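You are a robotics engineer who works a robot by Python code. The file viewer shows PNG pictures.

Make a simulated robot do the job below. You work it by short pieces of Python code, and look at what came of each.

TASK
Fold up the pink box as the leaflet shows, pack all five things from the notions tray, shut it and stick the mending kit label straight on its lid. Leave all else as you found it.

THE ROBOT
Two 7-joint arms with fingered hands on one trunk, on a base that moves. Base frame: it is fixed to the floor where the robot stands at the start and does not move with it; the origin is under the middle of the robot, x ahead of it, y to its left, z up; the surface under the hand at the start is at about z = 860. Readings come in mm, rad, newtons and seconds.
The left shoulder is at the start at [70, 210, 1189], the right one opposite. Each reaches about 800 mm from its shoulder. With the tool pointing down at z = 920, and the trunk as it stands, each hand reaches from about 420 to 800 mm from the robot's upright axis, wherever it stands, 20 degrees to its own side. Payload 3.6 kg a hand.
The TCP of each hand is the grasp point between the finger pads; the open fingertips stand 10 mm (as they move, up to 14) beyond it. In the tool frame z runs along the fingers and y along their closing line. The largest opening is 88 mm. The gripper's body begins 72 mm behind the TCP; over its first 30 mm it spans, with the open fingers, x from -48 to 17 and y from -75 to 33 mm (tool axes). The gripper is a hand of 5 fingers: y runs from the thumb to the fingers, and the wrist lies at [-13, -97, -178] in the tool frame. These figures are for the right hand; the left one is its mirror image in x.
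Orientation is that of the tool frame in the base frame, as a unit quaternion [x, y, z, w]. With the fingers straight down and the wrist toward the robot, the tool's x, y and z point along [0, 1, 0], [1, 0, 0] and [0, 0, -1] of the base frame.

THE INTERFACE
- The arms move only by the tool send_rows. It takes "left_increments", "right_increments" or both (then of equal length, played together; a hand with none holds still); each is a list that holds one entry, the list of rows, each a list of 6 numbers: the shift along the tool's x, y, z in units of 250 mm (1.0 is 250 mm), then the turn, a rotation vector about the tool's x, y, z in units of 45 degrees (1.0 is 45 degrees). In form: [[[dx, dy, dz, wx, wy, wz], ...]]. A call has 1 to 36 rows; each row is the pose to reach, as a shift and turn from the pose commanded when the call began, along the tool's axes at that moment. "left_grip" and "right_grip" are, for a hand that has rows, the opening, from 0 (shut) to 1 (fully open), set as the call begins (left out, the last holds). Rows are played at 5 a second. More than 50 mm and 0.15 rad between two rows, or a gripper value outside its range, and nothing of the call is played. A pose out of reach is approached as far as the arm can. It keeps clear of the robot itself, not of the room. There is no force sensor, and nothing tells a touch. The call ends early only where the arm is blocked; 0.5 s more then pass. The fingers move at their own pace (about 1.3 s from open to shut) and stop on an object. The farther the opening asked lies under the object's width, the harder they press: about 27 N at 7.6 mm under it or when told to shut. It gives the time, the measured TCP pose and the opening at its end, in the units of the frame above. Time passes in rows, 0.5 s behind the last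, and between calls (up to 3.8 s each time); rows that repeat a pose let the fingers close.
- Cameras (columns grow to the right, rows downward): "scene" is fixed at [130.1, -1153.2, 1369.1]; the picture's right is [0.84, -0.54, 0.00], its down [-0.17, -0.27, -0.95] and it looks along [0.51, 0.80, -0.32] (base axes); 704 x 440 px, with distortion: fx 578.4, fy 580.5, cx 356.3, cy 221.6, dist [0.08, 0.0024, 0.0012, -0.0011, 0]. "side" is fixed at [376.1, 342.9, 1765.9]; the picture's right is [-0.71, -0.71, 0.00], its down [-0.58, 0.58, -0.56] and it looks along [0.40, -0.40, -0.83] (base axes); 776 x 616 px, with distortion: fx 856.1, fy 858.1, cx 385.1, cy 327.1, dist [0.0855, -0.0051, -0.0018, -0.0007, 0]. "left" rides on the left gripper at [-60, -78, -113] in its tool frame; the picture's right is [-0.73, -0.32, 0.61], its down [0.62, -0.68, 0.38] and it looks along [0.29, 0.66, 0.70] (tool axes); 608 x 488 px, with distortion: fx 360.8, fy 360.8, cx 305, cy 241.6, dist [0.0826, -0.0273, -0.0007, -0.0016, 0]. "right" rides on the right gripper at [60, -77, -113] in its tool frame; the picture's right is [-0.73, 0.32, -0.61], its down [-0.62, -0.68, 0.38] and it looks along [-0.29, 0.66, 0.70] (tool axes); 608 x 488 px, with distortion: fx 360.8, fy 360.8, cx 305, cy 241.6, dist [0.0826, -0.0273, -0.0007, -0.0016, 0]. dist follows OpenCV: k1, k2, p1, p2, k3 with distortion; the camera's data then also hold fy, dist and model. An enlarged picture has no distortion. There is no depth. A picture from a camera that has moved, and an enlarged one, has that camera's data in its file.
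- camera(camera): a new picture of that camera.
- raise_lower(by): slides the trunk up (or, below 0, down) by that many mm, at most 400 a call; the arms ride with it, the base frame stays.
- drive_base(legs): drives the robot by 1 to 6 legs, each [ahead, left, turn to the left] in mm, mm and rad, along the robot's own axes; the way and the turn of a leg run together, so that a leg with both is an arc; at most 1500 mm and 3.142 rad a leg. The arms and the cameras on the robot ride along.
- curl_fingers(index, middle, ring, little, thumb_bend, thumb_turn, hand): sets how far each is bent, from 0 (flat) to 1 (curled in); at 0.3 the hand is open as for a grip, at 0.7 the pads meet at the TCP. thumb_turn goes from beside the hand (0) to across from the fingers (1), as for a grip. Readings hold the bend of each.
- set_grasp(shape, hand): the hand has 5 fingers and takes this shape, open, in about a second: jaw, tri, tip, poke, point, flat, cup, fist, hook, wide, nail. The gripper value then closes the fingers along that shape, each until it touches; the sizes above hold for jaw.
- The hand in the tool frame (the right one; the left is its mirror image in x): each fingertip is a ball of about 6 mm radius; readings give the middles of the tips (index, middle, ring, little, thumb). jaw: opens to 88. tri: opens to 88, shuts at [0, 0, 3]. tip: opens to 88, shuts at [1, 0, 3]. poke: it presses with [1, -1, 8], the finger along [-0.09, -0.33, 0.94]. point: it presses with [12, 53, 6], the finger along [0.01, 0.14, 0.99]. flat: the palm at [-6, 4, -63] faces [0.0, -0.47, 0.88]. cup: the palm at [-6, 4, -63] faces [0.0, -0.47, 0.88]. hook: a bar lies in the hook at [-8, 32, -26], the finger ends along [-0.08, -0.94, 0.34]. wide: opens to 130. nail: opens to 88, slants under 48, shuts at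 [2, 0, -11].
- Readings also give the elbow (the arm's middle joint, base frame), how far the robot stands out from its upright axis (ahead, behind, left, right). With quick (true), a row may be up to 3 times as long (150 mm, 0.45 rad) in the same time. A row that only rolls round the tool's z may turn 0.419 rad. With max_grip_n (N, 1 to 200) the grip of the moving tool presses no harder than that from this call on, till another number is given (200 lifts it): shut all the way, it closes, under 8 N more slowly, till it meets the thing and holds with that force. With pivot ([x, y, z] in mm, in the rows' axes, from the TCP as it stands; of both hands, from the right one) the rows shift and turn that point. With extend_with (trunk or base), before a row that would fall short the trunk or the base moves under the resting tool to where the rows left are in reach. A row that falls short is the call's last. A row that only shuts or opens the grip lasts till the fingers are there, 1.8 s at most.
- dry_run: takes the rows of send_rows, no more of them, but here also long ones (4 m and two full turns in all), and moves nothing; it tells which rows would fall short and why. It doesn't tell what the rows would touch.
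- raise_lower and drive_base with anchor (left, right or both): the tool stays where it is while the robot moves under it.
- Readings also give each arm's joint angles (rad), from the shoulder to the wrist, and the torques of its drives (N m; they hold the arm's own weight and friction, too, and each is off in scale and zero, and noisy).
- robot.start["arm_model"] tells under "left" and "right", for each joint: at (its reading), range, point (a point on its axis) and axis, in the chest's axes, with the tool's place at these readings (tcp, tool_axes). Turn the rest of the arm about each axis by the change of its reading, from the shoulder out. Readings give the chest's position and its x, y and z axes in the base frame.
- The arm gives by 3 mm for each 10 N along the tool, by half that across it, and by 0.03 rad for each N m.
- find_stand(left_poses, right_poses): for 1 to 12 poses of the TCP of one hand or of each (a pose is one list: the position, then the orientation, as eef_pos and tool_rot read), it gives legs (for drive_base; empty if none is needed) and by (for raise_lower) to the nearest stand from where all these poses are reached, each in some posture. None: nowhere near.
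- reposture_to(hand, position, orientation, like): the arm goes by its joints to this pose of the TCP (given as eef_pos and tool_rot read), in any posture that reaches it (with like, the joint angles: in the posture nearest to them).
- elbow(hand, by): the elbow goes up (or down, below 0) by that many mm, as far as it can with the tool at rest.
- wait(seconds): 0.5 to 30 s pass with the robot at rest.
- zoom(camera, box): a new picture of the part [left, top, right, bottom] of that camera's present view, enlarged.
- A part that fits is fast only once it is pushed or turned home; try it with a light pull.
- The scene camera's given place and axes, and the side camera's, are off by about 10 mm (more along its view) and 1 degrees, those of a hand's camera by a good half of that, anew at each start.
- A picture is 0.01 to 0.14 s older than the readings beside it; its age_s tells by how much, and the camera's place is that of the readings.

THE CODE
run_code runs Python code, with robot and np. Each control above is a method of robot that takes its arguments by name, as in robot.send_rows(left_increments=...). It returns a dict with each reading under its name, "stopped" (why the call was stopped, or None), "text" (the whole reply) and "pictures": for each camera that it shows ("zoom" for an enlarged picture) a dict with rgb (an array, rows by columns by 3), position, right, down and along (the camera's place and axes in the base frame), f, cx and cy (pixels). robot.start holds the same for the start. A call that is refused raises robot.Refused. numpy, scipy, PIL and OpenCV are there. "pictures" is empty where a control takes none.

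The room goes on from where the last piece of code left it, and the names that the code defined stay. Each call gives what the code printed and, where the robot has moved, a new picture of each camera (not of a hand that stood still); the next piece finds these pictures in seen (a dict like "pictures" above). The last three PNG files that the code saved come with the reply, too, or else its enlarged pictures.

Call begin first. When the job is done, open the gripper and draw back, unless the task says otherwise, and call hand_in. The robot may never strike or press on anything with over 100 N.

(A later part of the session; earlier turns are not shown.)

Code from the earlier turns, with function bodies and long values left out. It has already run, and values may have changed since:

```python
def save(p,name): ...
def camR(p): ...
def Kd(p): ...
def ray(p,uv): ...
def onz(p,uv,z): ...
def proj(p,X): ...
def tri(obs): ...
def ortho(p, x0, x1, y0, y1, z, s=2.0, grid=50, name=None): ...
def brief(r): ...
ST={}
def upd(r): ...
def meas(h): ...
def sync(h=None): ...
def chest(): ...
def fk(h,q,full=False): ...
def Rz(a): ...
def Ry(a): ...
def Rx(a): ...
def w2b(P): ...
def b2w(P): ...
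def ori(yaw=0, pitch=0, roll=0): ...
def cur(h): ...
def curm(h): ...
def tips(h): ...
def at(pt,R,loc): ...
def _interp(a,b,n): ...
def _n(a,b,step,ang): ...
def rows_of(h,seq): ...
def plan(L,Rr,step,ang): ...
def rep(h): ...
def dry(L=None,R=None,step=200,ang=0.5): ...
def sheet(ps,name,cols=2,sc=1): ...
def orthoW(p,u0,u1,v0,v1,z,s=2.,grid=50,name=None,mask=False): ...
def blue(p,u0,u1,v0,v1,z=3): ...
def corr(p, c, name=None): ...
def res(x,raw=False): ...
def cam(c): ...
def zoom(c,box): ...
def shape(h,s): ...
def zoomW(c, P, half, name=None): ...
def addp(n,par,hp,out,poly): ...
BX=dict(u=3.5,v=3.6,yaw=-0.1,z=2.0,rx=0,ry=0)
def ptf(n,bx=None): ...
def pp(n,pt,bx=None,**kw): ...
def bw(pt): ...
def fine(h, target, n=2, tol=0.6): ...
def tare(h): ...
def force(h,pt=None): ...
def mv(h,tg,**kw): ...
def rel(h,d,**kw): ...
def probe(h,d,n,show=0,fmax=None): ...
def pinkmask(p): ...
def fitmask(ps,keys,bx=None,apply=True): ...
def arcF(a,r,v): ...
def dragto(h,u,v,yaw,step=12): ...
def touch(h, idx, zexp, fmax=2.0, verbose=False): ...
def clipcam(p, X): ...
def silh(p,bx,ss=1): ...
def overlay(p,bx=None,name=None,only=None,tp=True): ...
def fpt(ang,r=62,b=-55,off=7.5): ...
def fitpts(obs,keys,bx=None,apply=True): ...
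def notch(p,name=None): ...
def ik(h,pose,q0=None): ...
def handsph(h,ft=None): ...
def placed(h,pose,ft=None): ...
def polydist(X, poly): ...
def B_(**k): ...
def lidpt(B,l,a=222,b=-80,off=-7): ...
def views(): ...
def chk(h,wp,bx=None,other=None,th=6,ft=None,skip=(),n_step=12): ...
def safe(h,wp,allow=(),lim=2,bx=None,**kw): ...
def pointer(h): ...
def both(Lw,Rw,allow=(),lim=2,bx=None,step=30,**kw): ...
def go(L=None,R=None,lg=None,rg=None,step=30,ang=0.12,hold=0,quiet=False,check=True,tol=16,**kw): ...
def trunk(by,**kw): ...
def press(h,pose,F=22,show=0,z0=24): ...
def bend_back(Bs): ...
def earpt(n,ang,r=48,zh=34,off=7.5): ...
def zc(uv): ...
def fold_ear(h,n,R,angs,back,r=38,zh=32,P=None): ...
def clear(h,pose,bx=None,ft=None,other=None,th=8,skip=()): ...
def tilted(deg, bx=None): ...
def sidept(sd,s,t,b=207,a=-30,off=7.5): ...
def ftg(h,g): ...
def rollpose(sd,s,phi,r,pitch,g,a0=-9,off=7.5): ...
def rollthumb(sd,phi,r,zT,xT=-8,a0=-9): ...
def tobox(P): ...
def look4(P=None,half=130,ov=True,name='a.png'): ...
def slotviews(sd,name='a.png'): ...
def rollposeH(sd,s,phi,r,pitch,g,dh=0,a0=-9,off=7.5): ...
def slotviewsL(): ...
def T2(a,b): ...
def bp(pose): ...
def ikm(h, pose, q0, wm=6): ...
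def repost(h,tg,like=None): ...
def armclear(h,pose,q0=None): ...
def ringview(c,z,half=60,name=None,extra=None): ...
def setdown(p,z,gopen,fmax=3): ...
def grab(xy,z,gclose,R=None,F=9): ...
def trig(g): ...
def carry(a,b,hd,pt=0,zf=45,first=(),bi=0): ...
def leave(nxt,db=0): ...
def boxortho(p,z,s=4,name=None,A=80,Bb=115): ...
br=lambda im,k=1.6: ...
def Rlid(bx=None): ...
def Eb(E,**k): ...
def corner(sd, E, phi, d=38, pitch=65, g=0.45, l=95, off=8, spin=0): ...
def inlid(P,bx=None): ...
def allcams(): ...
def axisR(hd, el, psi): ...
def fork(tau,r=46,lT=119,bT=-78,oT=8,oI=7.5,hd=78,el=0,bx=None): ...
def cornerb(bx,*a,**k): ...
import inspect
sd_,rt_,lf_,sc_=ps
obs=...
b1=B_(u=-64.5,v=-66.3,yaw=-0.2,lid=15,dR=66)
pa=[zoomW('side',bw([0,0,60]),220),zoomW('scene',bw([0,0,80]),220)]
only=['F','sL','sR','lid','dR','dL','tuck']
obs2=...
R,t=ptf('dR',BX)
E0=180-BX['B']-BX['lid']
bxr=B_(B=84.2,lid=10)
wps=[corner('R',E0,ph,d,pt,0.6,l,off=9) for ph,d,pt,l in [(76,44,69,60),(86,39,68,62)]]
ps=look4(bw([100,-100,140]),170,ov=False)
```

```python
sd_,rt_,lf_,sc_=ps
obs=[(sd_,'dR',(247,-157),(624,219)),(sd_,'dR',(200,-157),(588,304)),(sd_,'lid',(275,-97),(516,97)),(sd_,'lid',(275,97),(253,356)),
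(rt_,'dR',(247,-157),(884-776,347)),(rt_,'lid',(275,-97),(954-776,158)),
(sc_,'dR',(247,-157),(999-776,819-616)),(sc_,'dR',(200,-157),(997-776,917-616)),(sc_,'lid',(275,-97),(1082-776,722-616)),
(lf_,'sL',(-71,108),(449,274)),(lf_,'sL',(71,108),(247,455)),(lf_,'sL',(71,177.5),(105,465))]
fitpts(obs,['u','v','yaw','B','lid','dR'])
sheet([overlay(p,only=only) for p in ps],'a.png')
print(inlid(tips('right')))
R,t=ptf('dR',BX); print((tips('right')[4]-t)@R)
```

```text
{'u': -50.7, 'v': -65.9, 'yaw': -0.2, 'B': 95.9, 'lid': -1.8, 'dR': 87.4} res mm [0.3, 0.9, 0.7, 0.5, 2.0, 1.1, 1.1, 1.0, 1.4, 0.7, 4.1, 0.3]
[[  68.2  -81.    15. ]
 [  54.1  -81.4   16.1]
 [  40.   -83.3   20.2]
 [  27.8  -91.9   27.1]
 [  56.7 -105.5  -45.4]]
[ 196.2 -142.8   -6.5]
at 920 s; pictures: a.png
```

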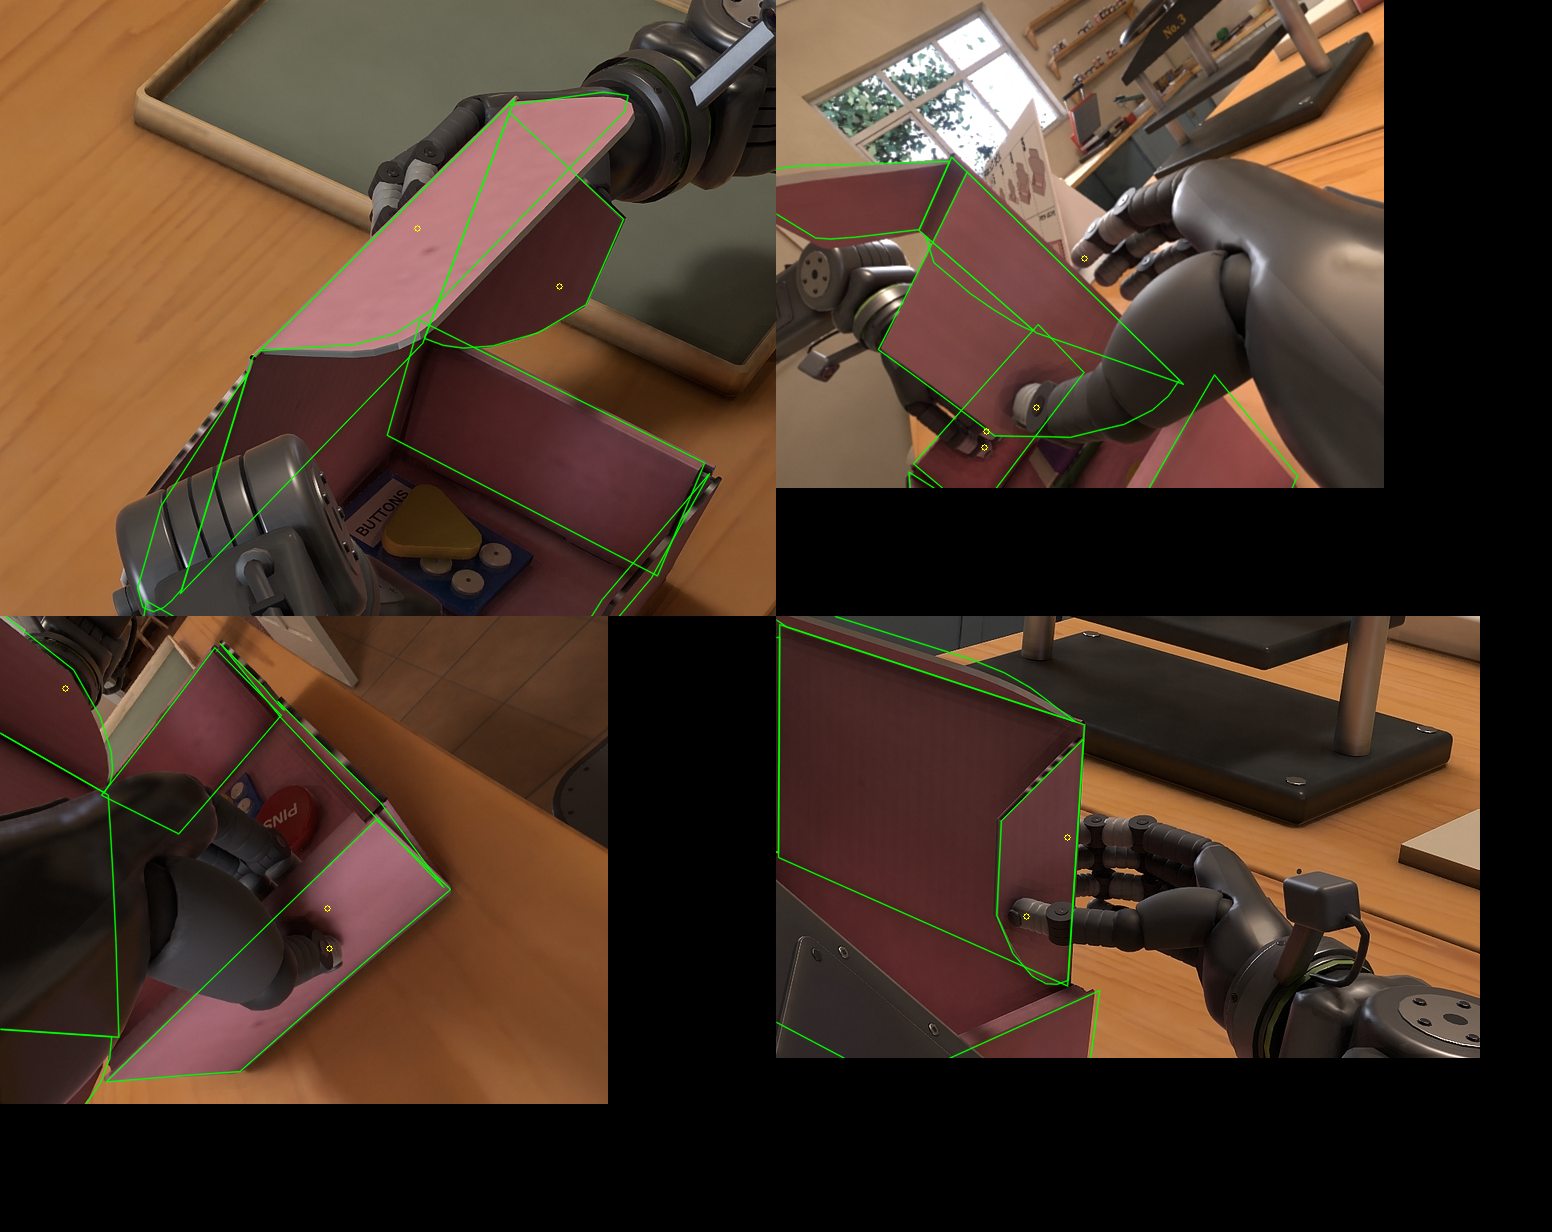

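```python
P,R=cur('right')
go(R=[(P+[2,-25,0],R),(P+[4,-75,10],R)],step=12)
robot.wait(seconds=1.0)
ps=look4(bw([60,-60,120]),190,ov=False)
```

```text
right P [  -0.2 -239.2  141. ] err [ 0.8  0.3 -0.8] rerr [ 0.1 -0.2  0. ] w 50.7 q [0.64, 0.64, -0.57, 1.12, 2.46, -1.18, -0.25] elb [-315.7 -455.9  160. ]
at 923 s; pictures: scene, right, side, a.png
```

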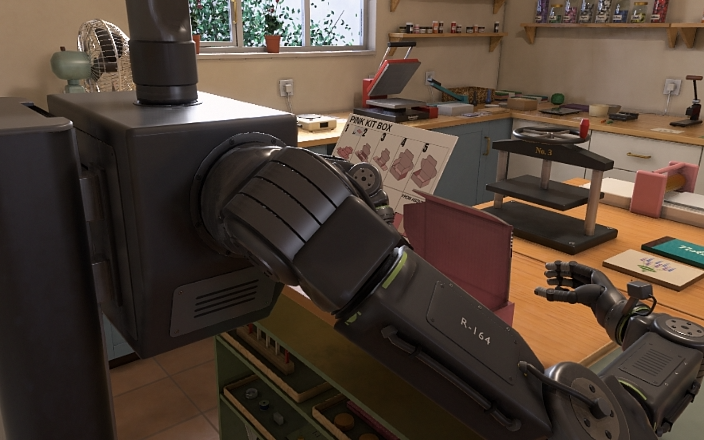

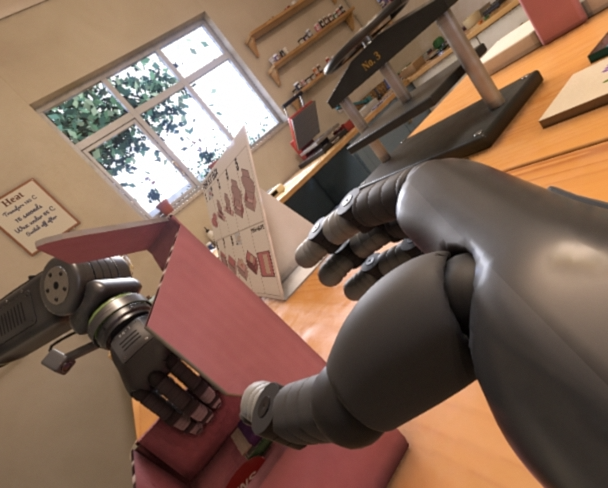

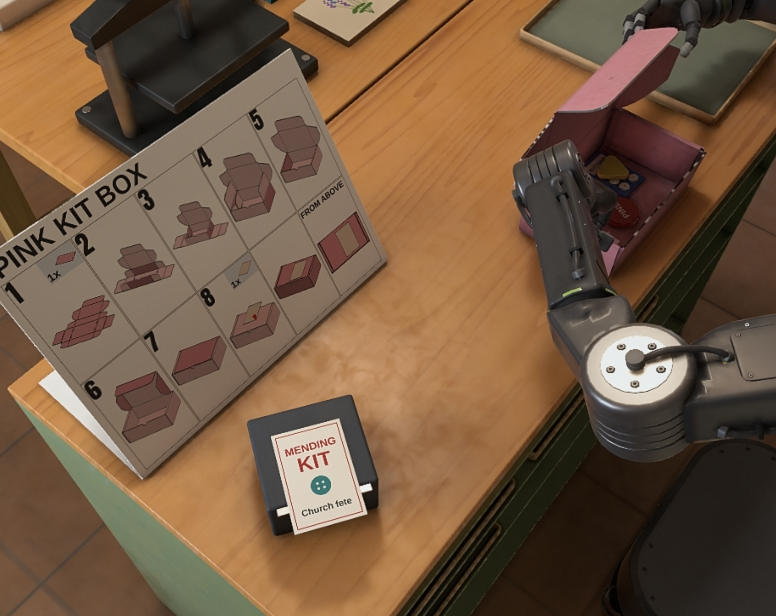

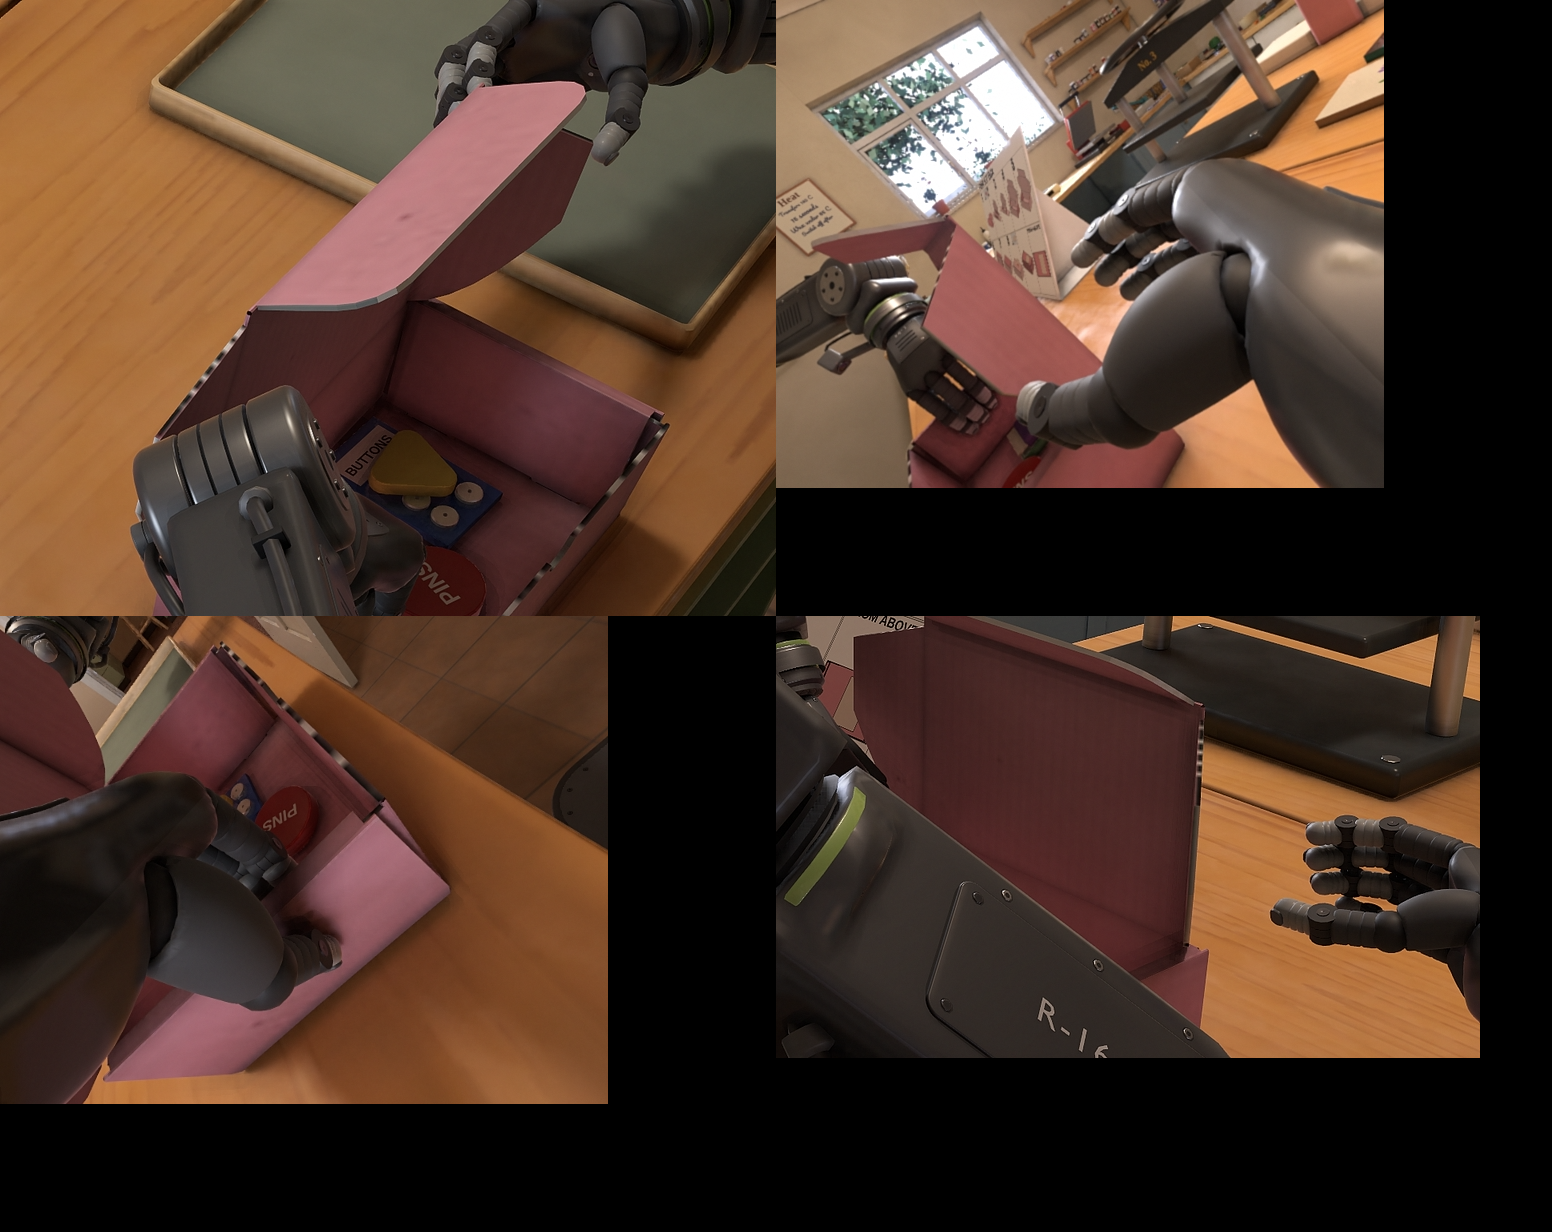

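```python
BX.update(u=-52,v=-65.8,yaw=-0.4,B=86,lid=10,dR=53,tuck=55)
P,R=cur('left')
go(L=[(P+[0,0,7],R)],hold=1)
go(L=[cur('left')],lg=0.3,hold=4)
P,R=cur('left')
print(chk('left',[(P+[-10,0,60],R),(P+[-40,40,90],R)],None))
safe('left',[(P+[-10,0,55],R),(P+[-40,50,80],R)],lim=1,step=15)
ps=look4(bw([0,0,100]),200,ov=True)
```

```text
left P [-73.1  39.3  42.6] err [1.8 1.2 1.3] rerr [-0.  -0.3 -0.3] w 2.6 q [1.15, 0.79, -1.4, 1.65, 1.79, -1.05, -0.98] elb [-265.3  333.6  258.2]
left P [-73.1  39.7  42.3] err [1.8 1.6 1. ] rerr [-0.  -0.2 -0.2] w 26.4 q [1.15, 0.79, -1.4, 1.65, 1.79, -1.05, -0.98] elb [-266.5  334.4  258. ]
{}
left P [-113.7   89.5  123.1] err [1.2 1.5 1.8] rerr [-0.2 -0.4 -0.2] w 26.4 q [1.24, 1.03, -1.32, 1.9, 1.9, -1.16, -0.91] elb [-308.9  386.2  297.7]
at 928 s; pictures: scene, left, side, a.png
```

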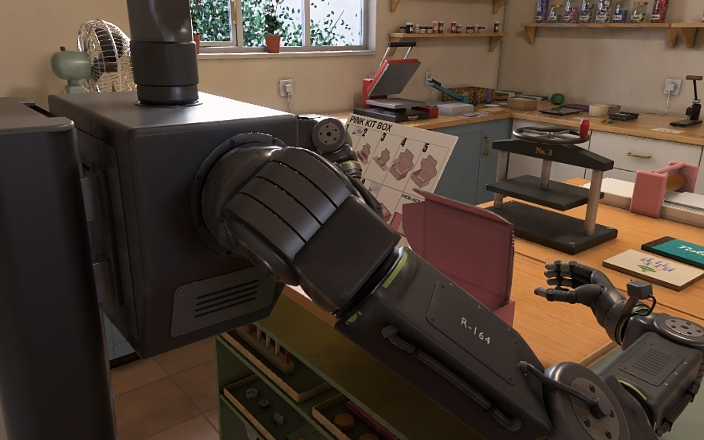

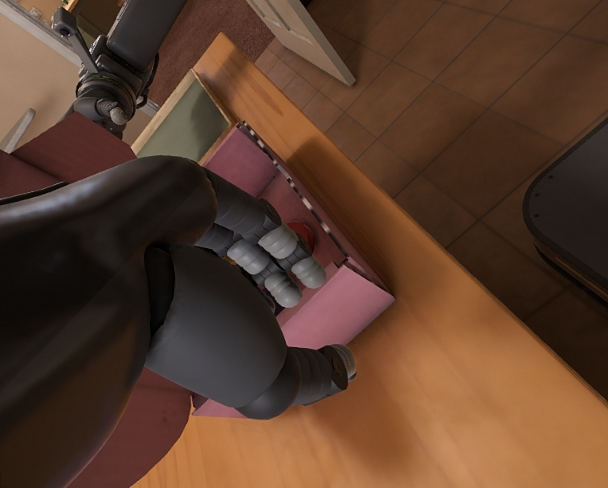

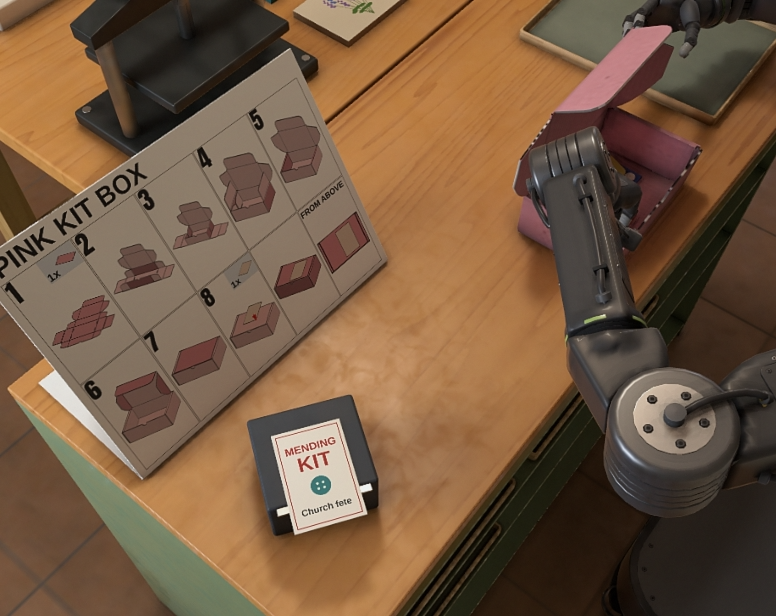

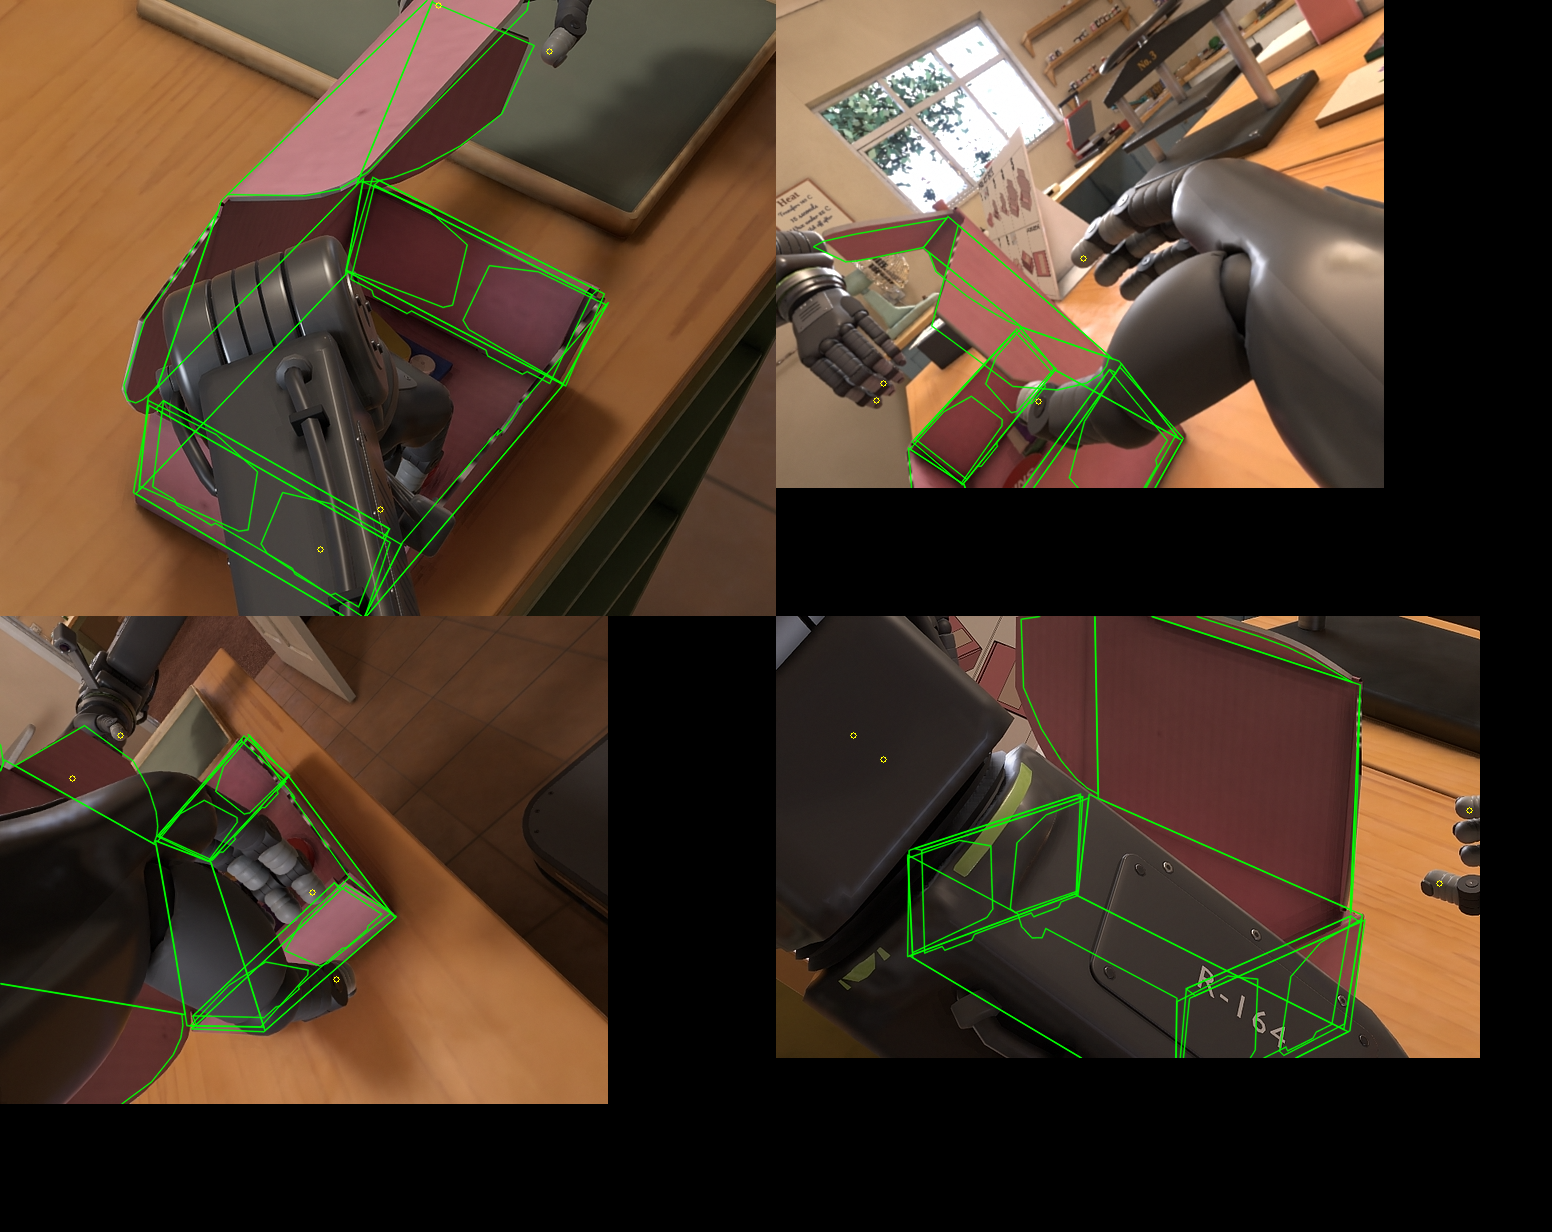

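```python
BX.update(yaw=0.8,B=85,lid=10)
for pt in (70,78,85,92):
    w=corner('L',85,5,49,pt,0.6,66,off=9)
    print(pt,w[0],clear('left',w,ft=ftg('left',0.6),th=8))
wl0=corner('L',85,5,49,85,0.6,66,off=28)
wl1=(wl0[0]+[0,70,10],wl0[1]); wl2=(np.array([-70,190,150.]),ori(-90,60))
print(chk('left',[wl2,wl1,wl0],None)); print(dry(L=[wl2,wl1,wl0]))
for yw,pt in ((0,0),(0,15),(10,0)):
    wr=(bw([-71,-40,46]),ori(yw,pt)); wr1=(wr[0]+[-5,0,65],wr[1]); wr2=(np.array([-110,-230,150.]),ori(45,30))
    print(yw,pt,clear('right',wr,ft=ftg('right',0.25),th=6),dry(R=[wr2,wr1,wr])[:300])
```

```text
70 [ 52.1  72.9 140.6] ['thumb-dL 1']
78 [ 53.1  77.4 140.7] ['thumb-dL 1']
85 [ 53.4  81.4 140.8] ['thumb-dL -0']
92 [ 53.2  85.4 140.8] ['thumb-dL -2']
{}
left hand would fall short: row 3, 4, 5 (row 3: joint 5, 6 at its end (1 is at the shoulder); short by 17.0 mm and 0.157 rad; another posture of the arm reaches the last pose; with extend_with the robot looks for a place from which the rows are in reach)
left fingertips at the last pose, as now bent (base frame): [[872.0, -291.0, 1010.0], [873.0, -291.0, 995.0], [875.0, -288.0, 982.0], [877.0, -278.0, 970.0], [833.0, -292.0, 1001.0]]
0 0 [] every row is in reach
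right fingertips at the last pose, as now bent (base frame): [[711.0, -490.0, 902.0], [712.0, -504.0, 902.0], [715.0, -517.0, 905.0], [718.0, -530.0, 915.0], [647.0, -502.0, 903.0]]
0 15 [] right hand would fall short: row 5 (row 5: joint 4, 6 at its end (1 is at the shoulder); short by 45.0 mm and 0.314 rad; another posture of the arm reaches the last pose; with extend_with the robot looks for a place from which the rows are in reach)
right fingertips at the last pose, as now bent (ba
10 0 [] every row is in reach
right fingertips at the last pose, as now bent (base frame): [[709.0, -484.0, 902.0], [713.0, -498.0, 902.0], [718.0, -511.0, 905.0], [723.0, -523.0, 915.0], [648.0, -508.0, 903.0]]
at 928 s; pictures: scene, side
```

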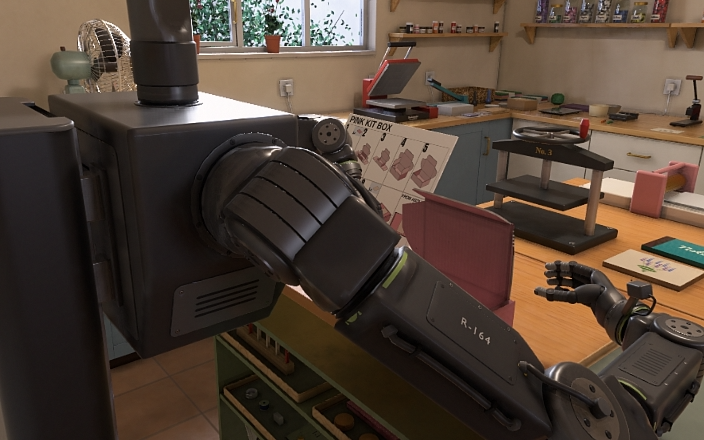

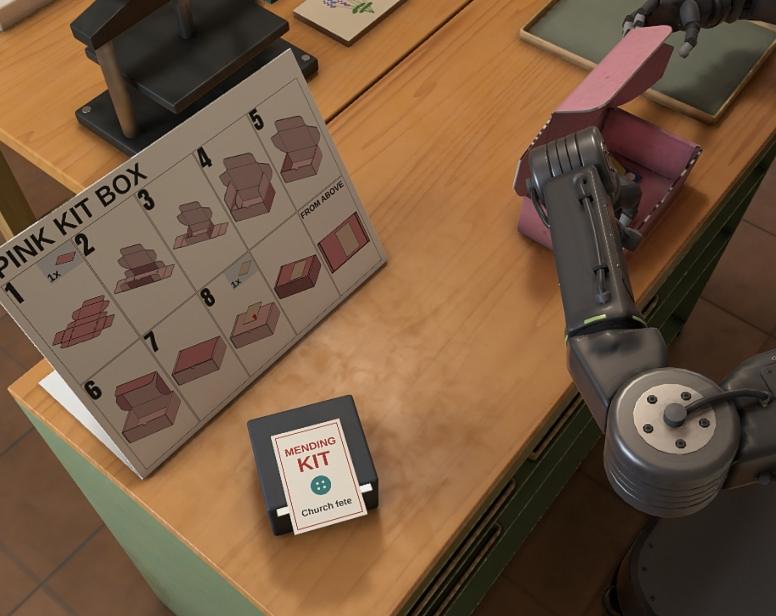

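```python
for pt in (66,72,78):
    wl0=corner('L',85,5,49,pt,0.6,66,off=28); wl1=(wl0[0]+[0,60,10],wl0[1])
    for via in ([(np.array([-60,170,140.]),cur('left')[1])],[(np.array([-60,170,140.]),ori(-70,20))],[(np.array([-60,170,140.]),cur('left')[1]),(np.array([30,170,150.]),ori(-70,0,0)@np.eye(3))]):
        t=dry(L=via+[wl1,wl0],step=100,ang=0.3).split('\n')[0]
        print(pt,len(via),chk('left',via+[wl1,wl0],None),t[:170])
```

```text
66 1 {} left hand would fall short: row 5, 6, 7, 8, 9, 10 (row 5: joint 5, 6 at its end (1 is at the shoulder); short by 11.0 mm and 0.14 rad; another posture of the arm reaches 
66 1 {} left hand would fall short: row 7, 8, 9 (row 7: joint 5, 6 at its end (1 is at the shoulder); short by 7.0 mm and 0.07 rad; another posture of the arm reaches the last po
66 2 {} left hand would fall short: row 8, 9, 10, 11 (row 8: joint 5, 6 at its end (1 is at the shoulder); short by 10.0 mm and 0.297 rad; another posture of the arm reaches the 
72 1 {} left hand would fall short: row 5, 6, 7, 8, 9 (row 5: joint 5, 6 at its end (1 is at the shoulder); short by 5.0 mm and 0.052 rad; another posture of the arm reaches the 
72 1 {} every row is in reach
72 2 {} left hand would fall short: row 9, 10 (row 9: joint 5, 6 at its end (1 is at the shoulder); short by 9.0 mm and 0.279 rad; another posture of the arm reaches the last pos
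78 1 {} left hand would fall short: row 6, 7 (row 6: joint 5, 6 at its end (1 is at the shoulder); short by 8.0 mm and 0.087 rad; another posture of the arm reaches the last pose
78 1 {} every row is in reach
78 2 {} every row is in reach
at 928 s; pictures: scene, side
```

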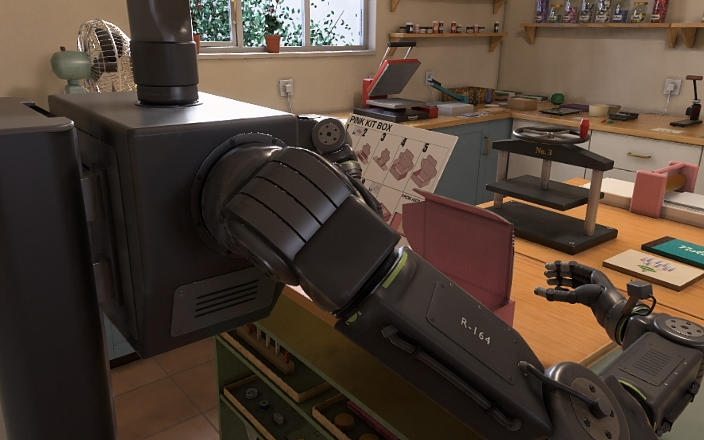

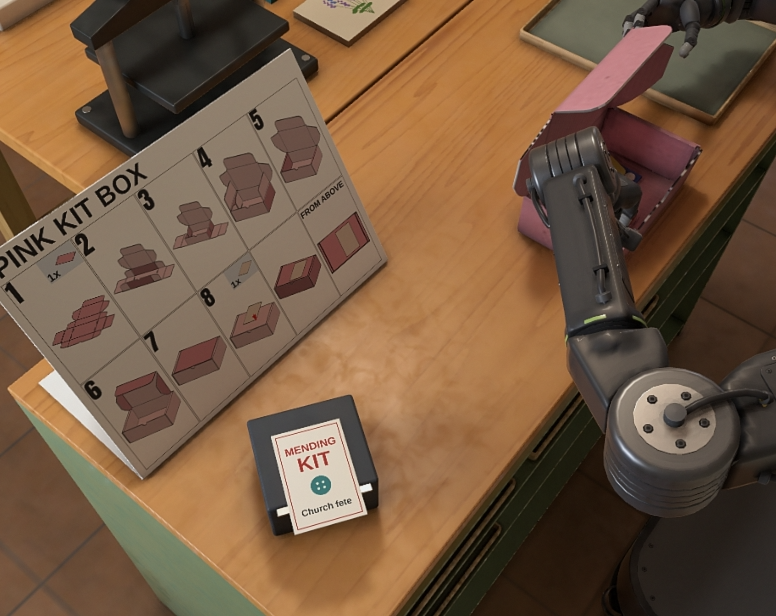

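```python
wl0=corner('L',85,5,49,78,0.6,66,off=28); wl1=(wl0[0]+[0,50,10],wl0[1])
safe('left',[(np.array([-60,170,140.]),ori(-70,20)),wl1],lg=0.6,step=30)
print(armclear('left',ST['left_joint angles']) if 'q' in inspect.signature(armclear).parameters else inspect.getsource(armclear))
wr=(bw([-71,-40,46]),ori(0,0)); wr1=(wr[0]+[-5,0,65],wr[1]); wr2=(np.array([-110,-230,150.]),ori(45,30))
safe('right',[wr2,wr1],rg=0.3,step=30)
ps=allcams(); sheet([overlay(p,only=['F','sL','sR','lid','dL','dR','tuck']) for p in ps],'a.png')
```

```text
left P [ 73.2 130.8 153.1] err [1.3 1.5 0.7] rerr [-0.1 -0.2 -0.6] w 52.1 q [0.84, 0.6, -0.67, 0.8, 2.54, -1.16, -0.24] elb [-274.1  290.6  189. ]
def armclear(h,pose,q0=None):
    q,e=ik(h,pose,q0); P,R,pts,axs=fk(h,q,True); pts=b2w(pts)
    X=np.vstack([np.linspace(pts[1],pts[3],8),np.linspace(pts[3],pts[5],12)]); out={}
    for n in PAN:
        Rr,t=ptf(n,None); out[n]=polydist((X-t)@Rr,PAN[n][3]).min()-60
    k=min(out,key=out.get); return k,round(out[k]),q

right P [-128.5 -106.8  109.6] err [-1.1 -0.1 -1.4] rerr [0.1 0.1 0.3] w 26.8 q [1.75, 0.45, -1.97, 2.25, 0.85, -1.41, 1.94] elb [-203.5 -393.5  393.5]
at 938 s; pictures: scene, right, left, side, a.png
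```

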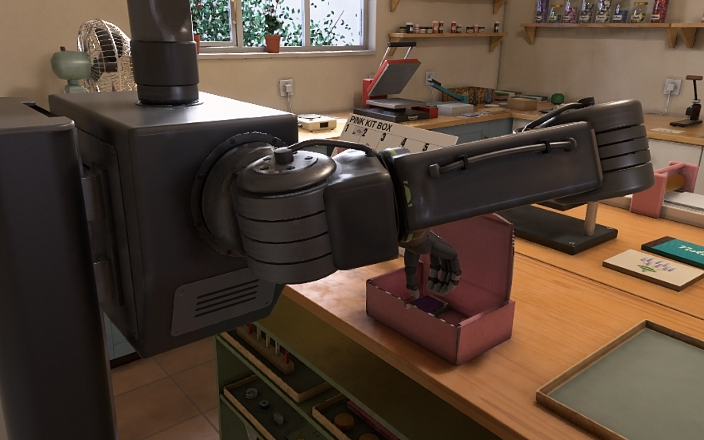

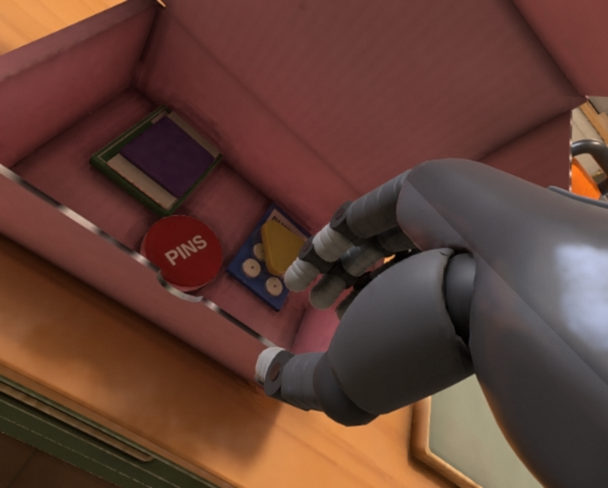

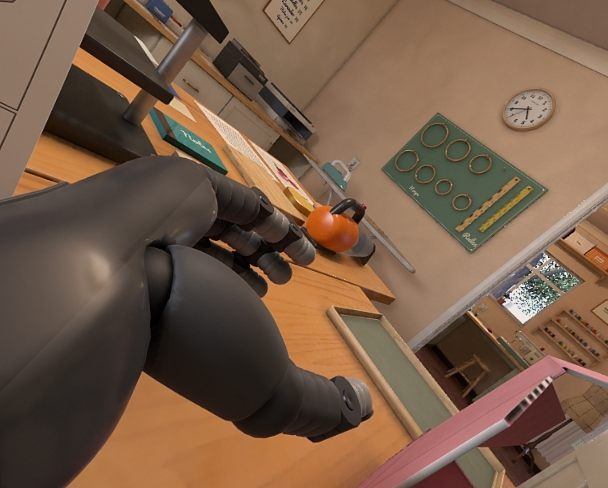

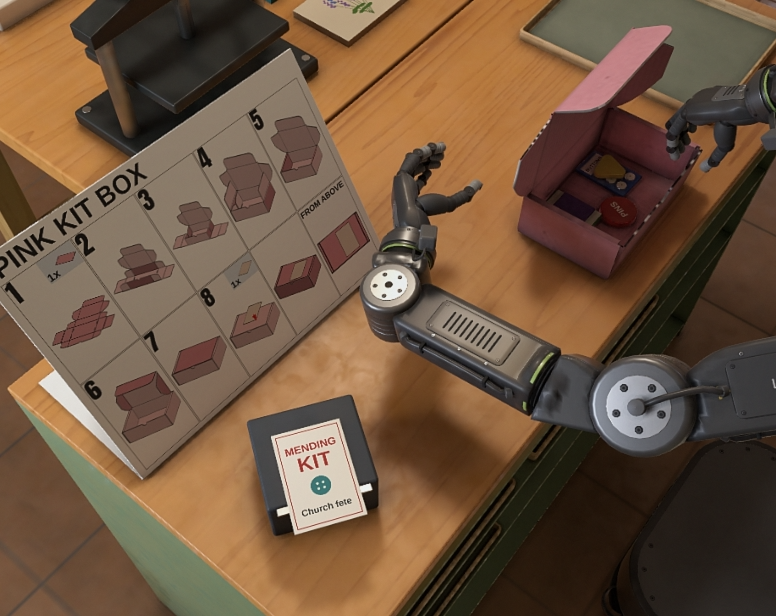

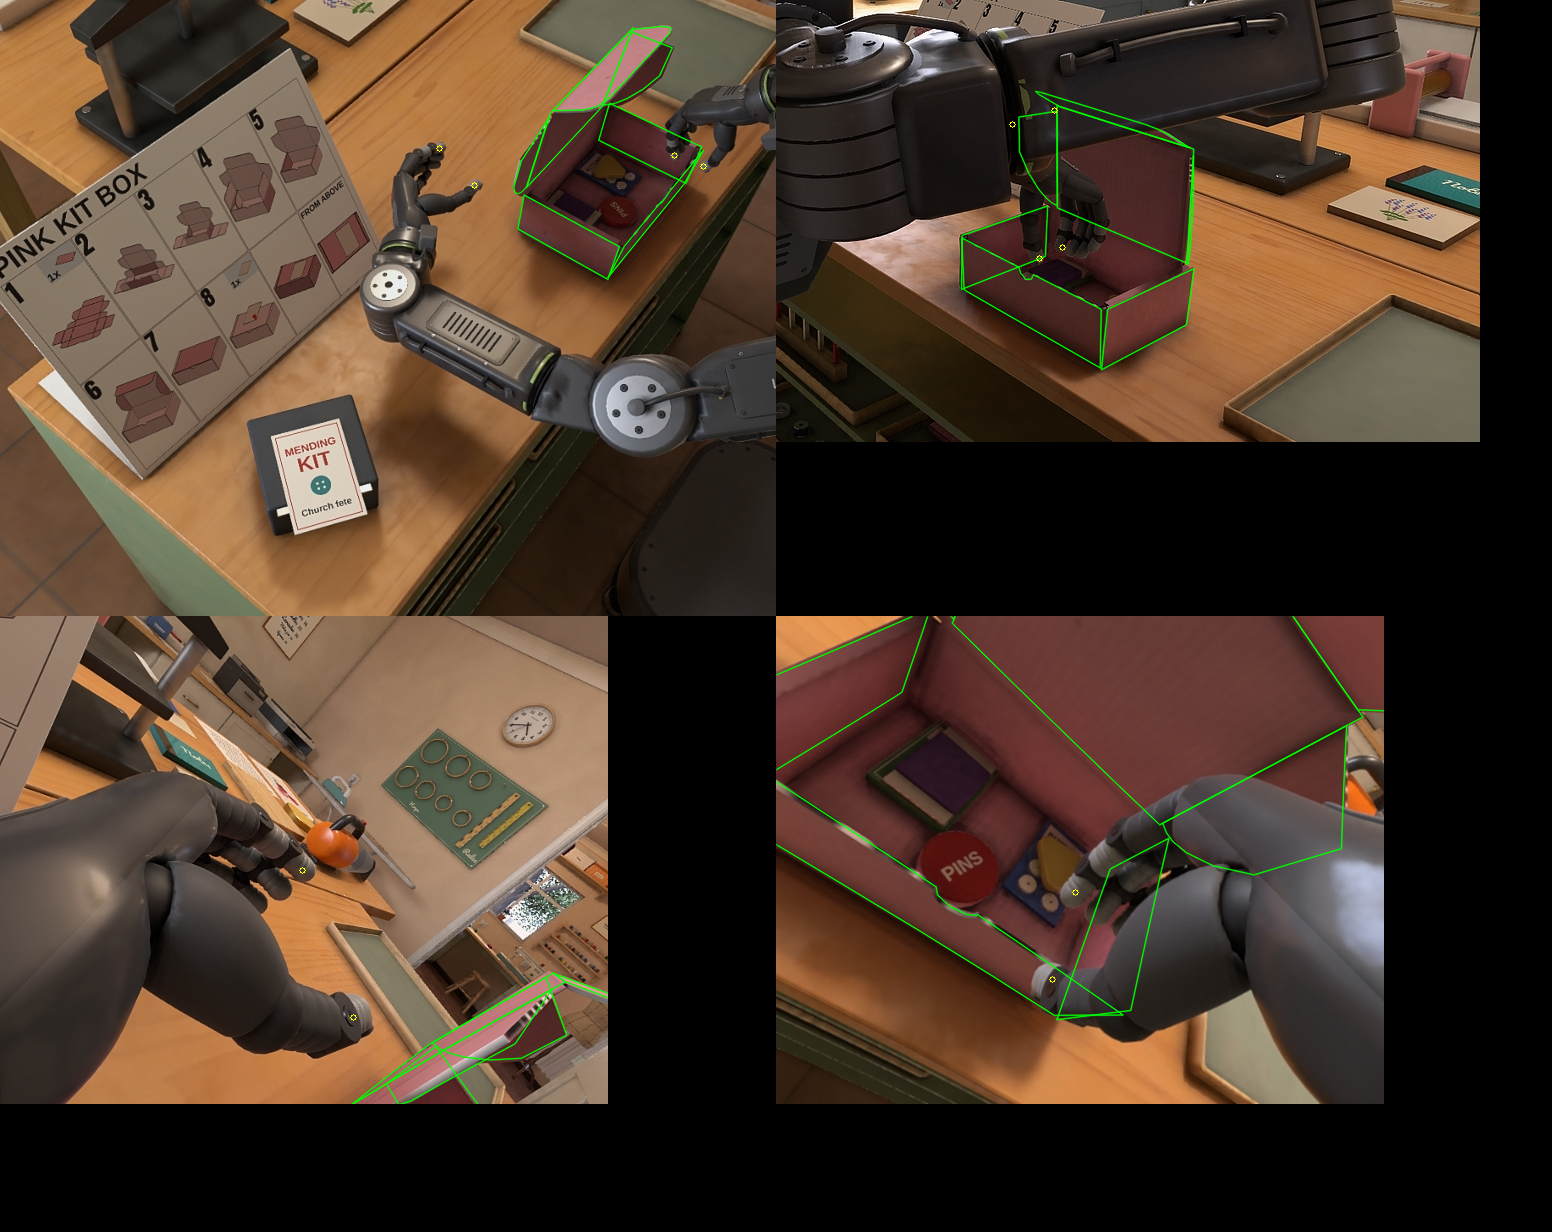

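```python
fitmask(ps,['u','v','yaw','F','B','lid','tuck'],apply=False)
wr=(bw([-72.5,-38,48]),ori(BX['yaw'],0))
safe('right',[(wr[0]+[0,0,40],wr[1]),wr],step=15,hold=1,lim=2)
tare('right')
go(R=[cur('right')],rg=0.0,hold=5)
print(force('right'))
ps=allcams(); sheet([overlay(p,only=['F','sL','sR','lid','dL','dR','tuck']) for p in ps],'a.png')
```

```text
{'u': -53.0, 'v': -65.7, 'yaw': 1.1, 'F': 90.2, 'B': 85.6, 'lid': 9.4, 'tuck': 55.2} cost 44815 -> 44166
right P [-123.7 -102.9   48.4] err [0.2 1.9 0.4] rerr [-0.1  0.2 -0. ] w 26.8 q [1.71, 0.35, -2.16, 2.15, 0.72, -1.29, 2.07] elb [-188.3 -365.1  373.7]
right P [-123.7 -103.1   48.5] err [0.3 1.7 0.5] rerr [0.2 0.2 0. ] w 0.1 q [1.71, 0.35, -2.16, 2.15, 0.72, -1.29, 2.07] elb [-188.3 -365.1  373.7]
[-0.3 -0.9  1.4]
at 943 s; pictures: scene, right, side, a.png
```

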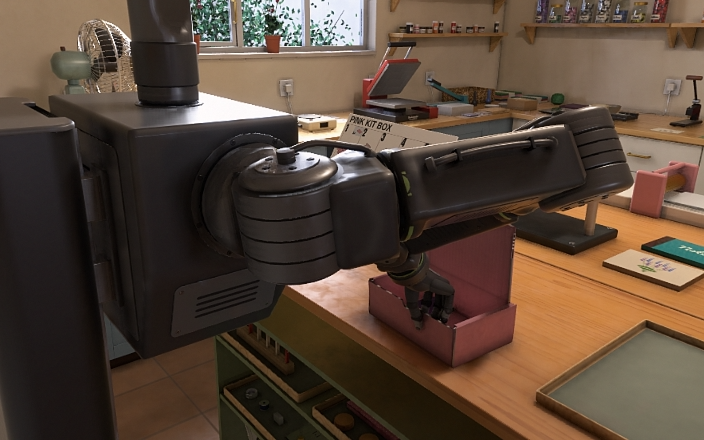

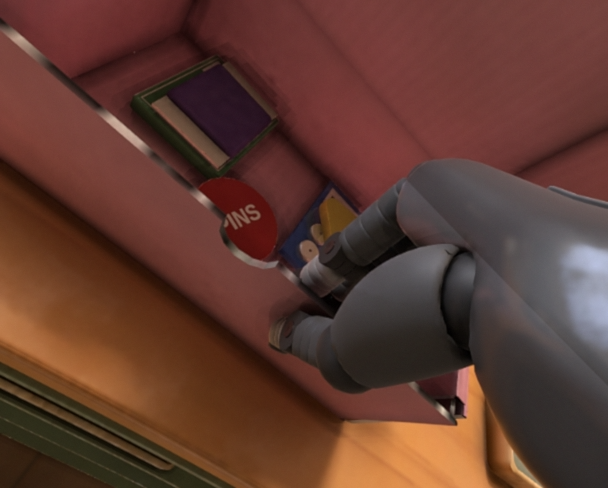

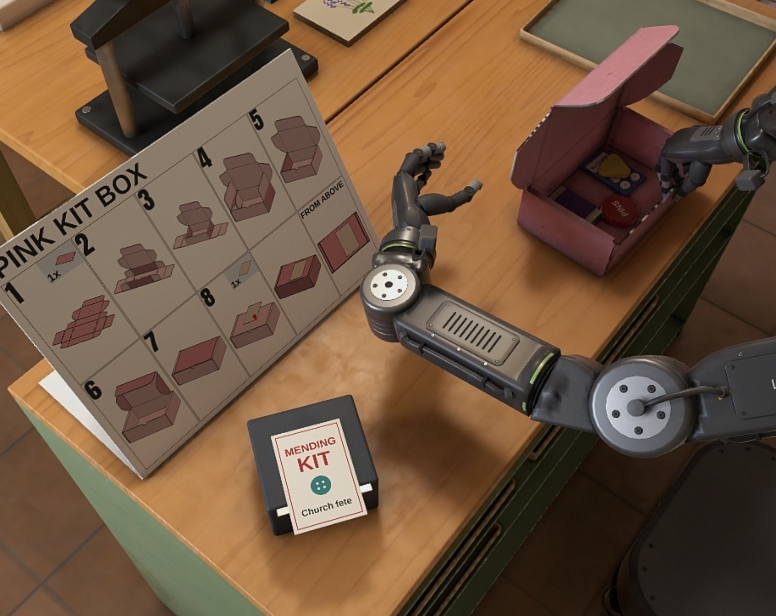

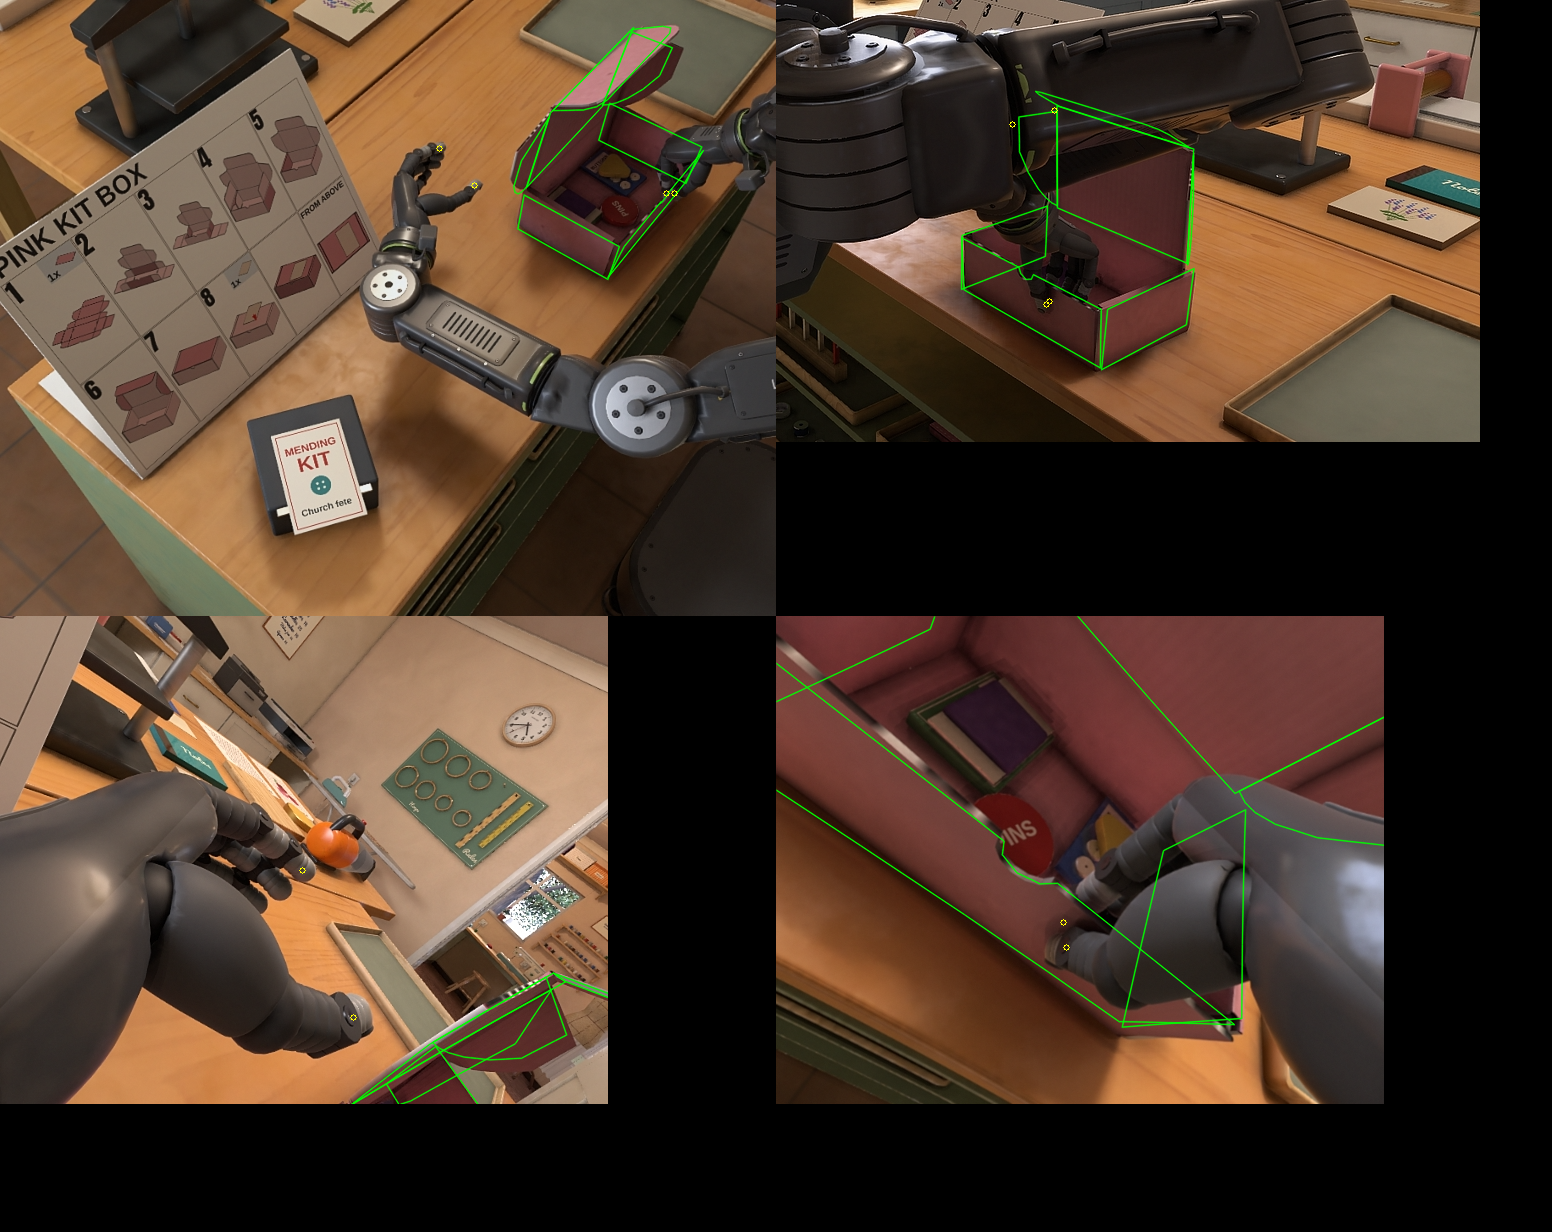

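```python
tare('right')
for k in range(4):
    rel('right',[0,0,-2.5],quiet=True,hold=1); f=force('right'); print(f)
    if f[2]>17: break
rep('right')
BX.update(yaw=-3.5,u=-51,v=-70)
ps=allcams(); fitmask(ps,['u','v','yaw','F','B','lid'],apply=True)
sheet([overlay(p,only=['F','sL','sR','lid','dL','dR','tuck']) for p in ps],'a.png')
```

```text
[-0.1 -1.5  6.6]
[-0.2 -2.1 12.2]
[-0.4 -2.9 16.7]
[ 0.4 -4.2 19.7]
right P [-124.  -103.8   45.6] err [-0.1  1.   7.6] rerr [ 0.1 -0.2 -0. ] w 0.1 q [1.7, 0.35, -2.16, 2.15, 0.71, -1.29, 2.07] elb [-187.4 -366.7  372.2]
{'u': -53.7, 'v': -65.9, 'yaw': -3.4, 'F': 89.0, 'B': 88.3, 'lid': 4.9} cost 46920 -> 43436
at 945 s; pictures: scene, side, a.png
```

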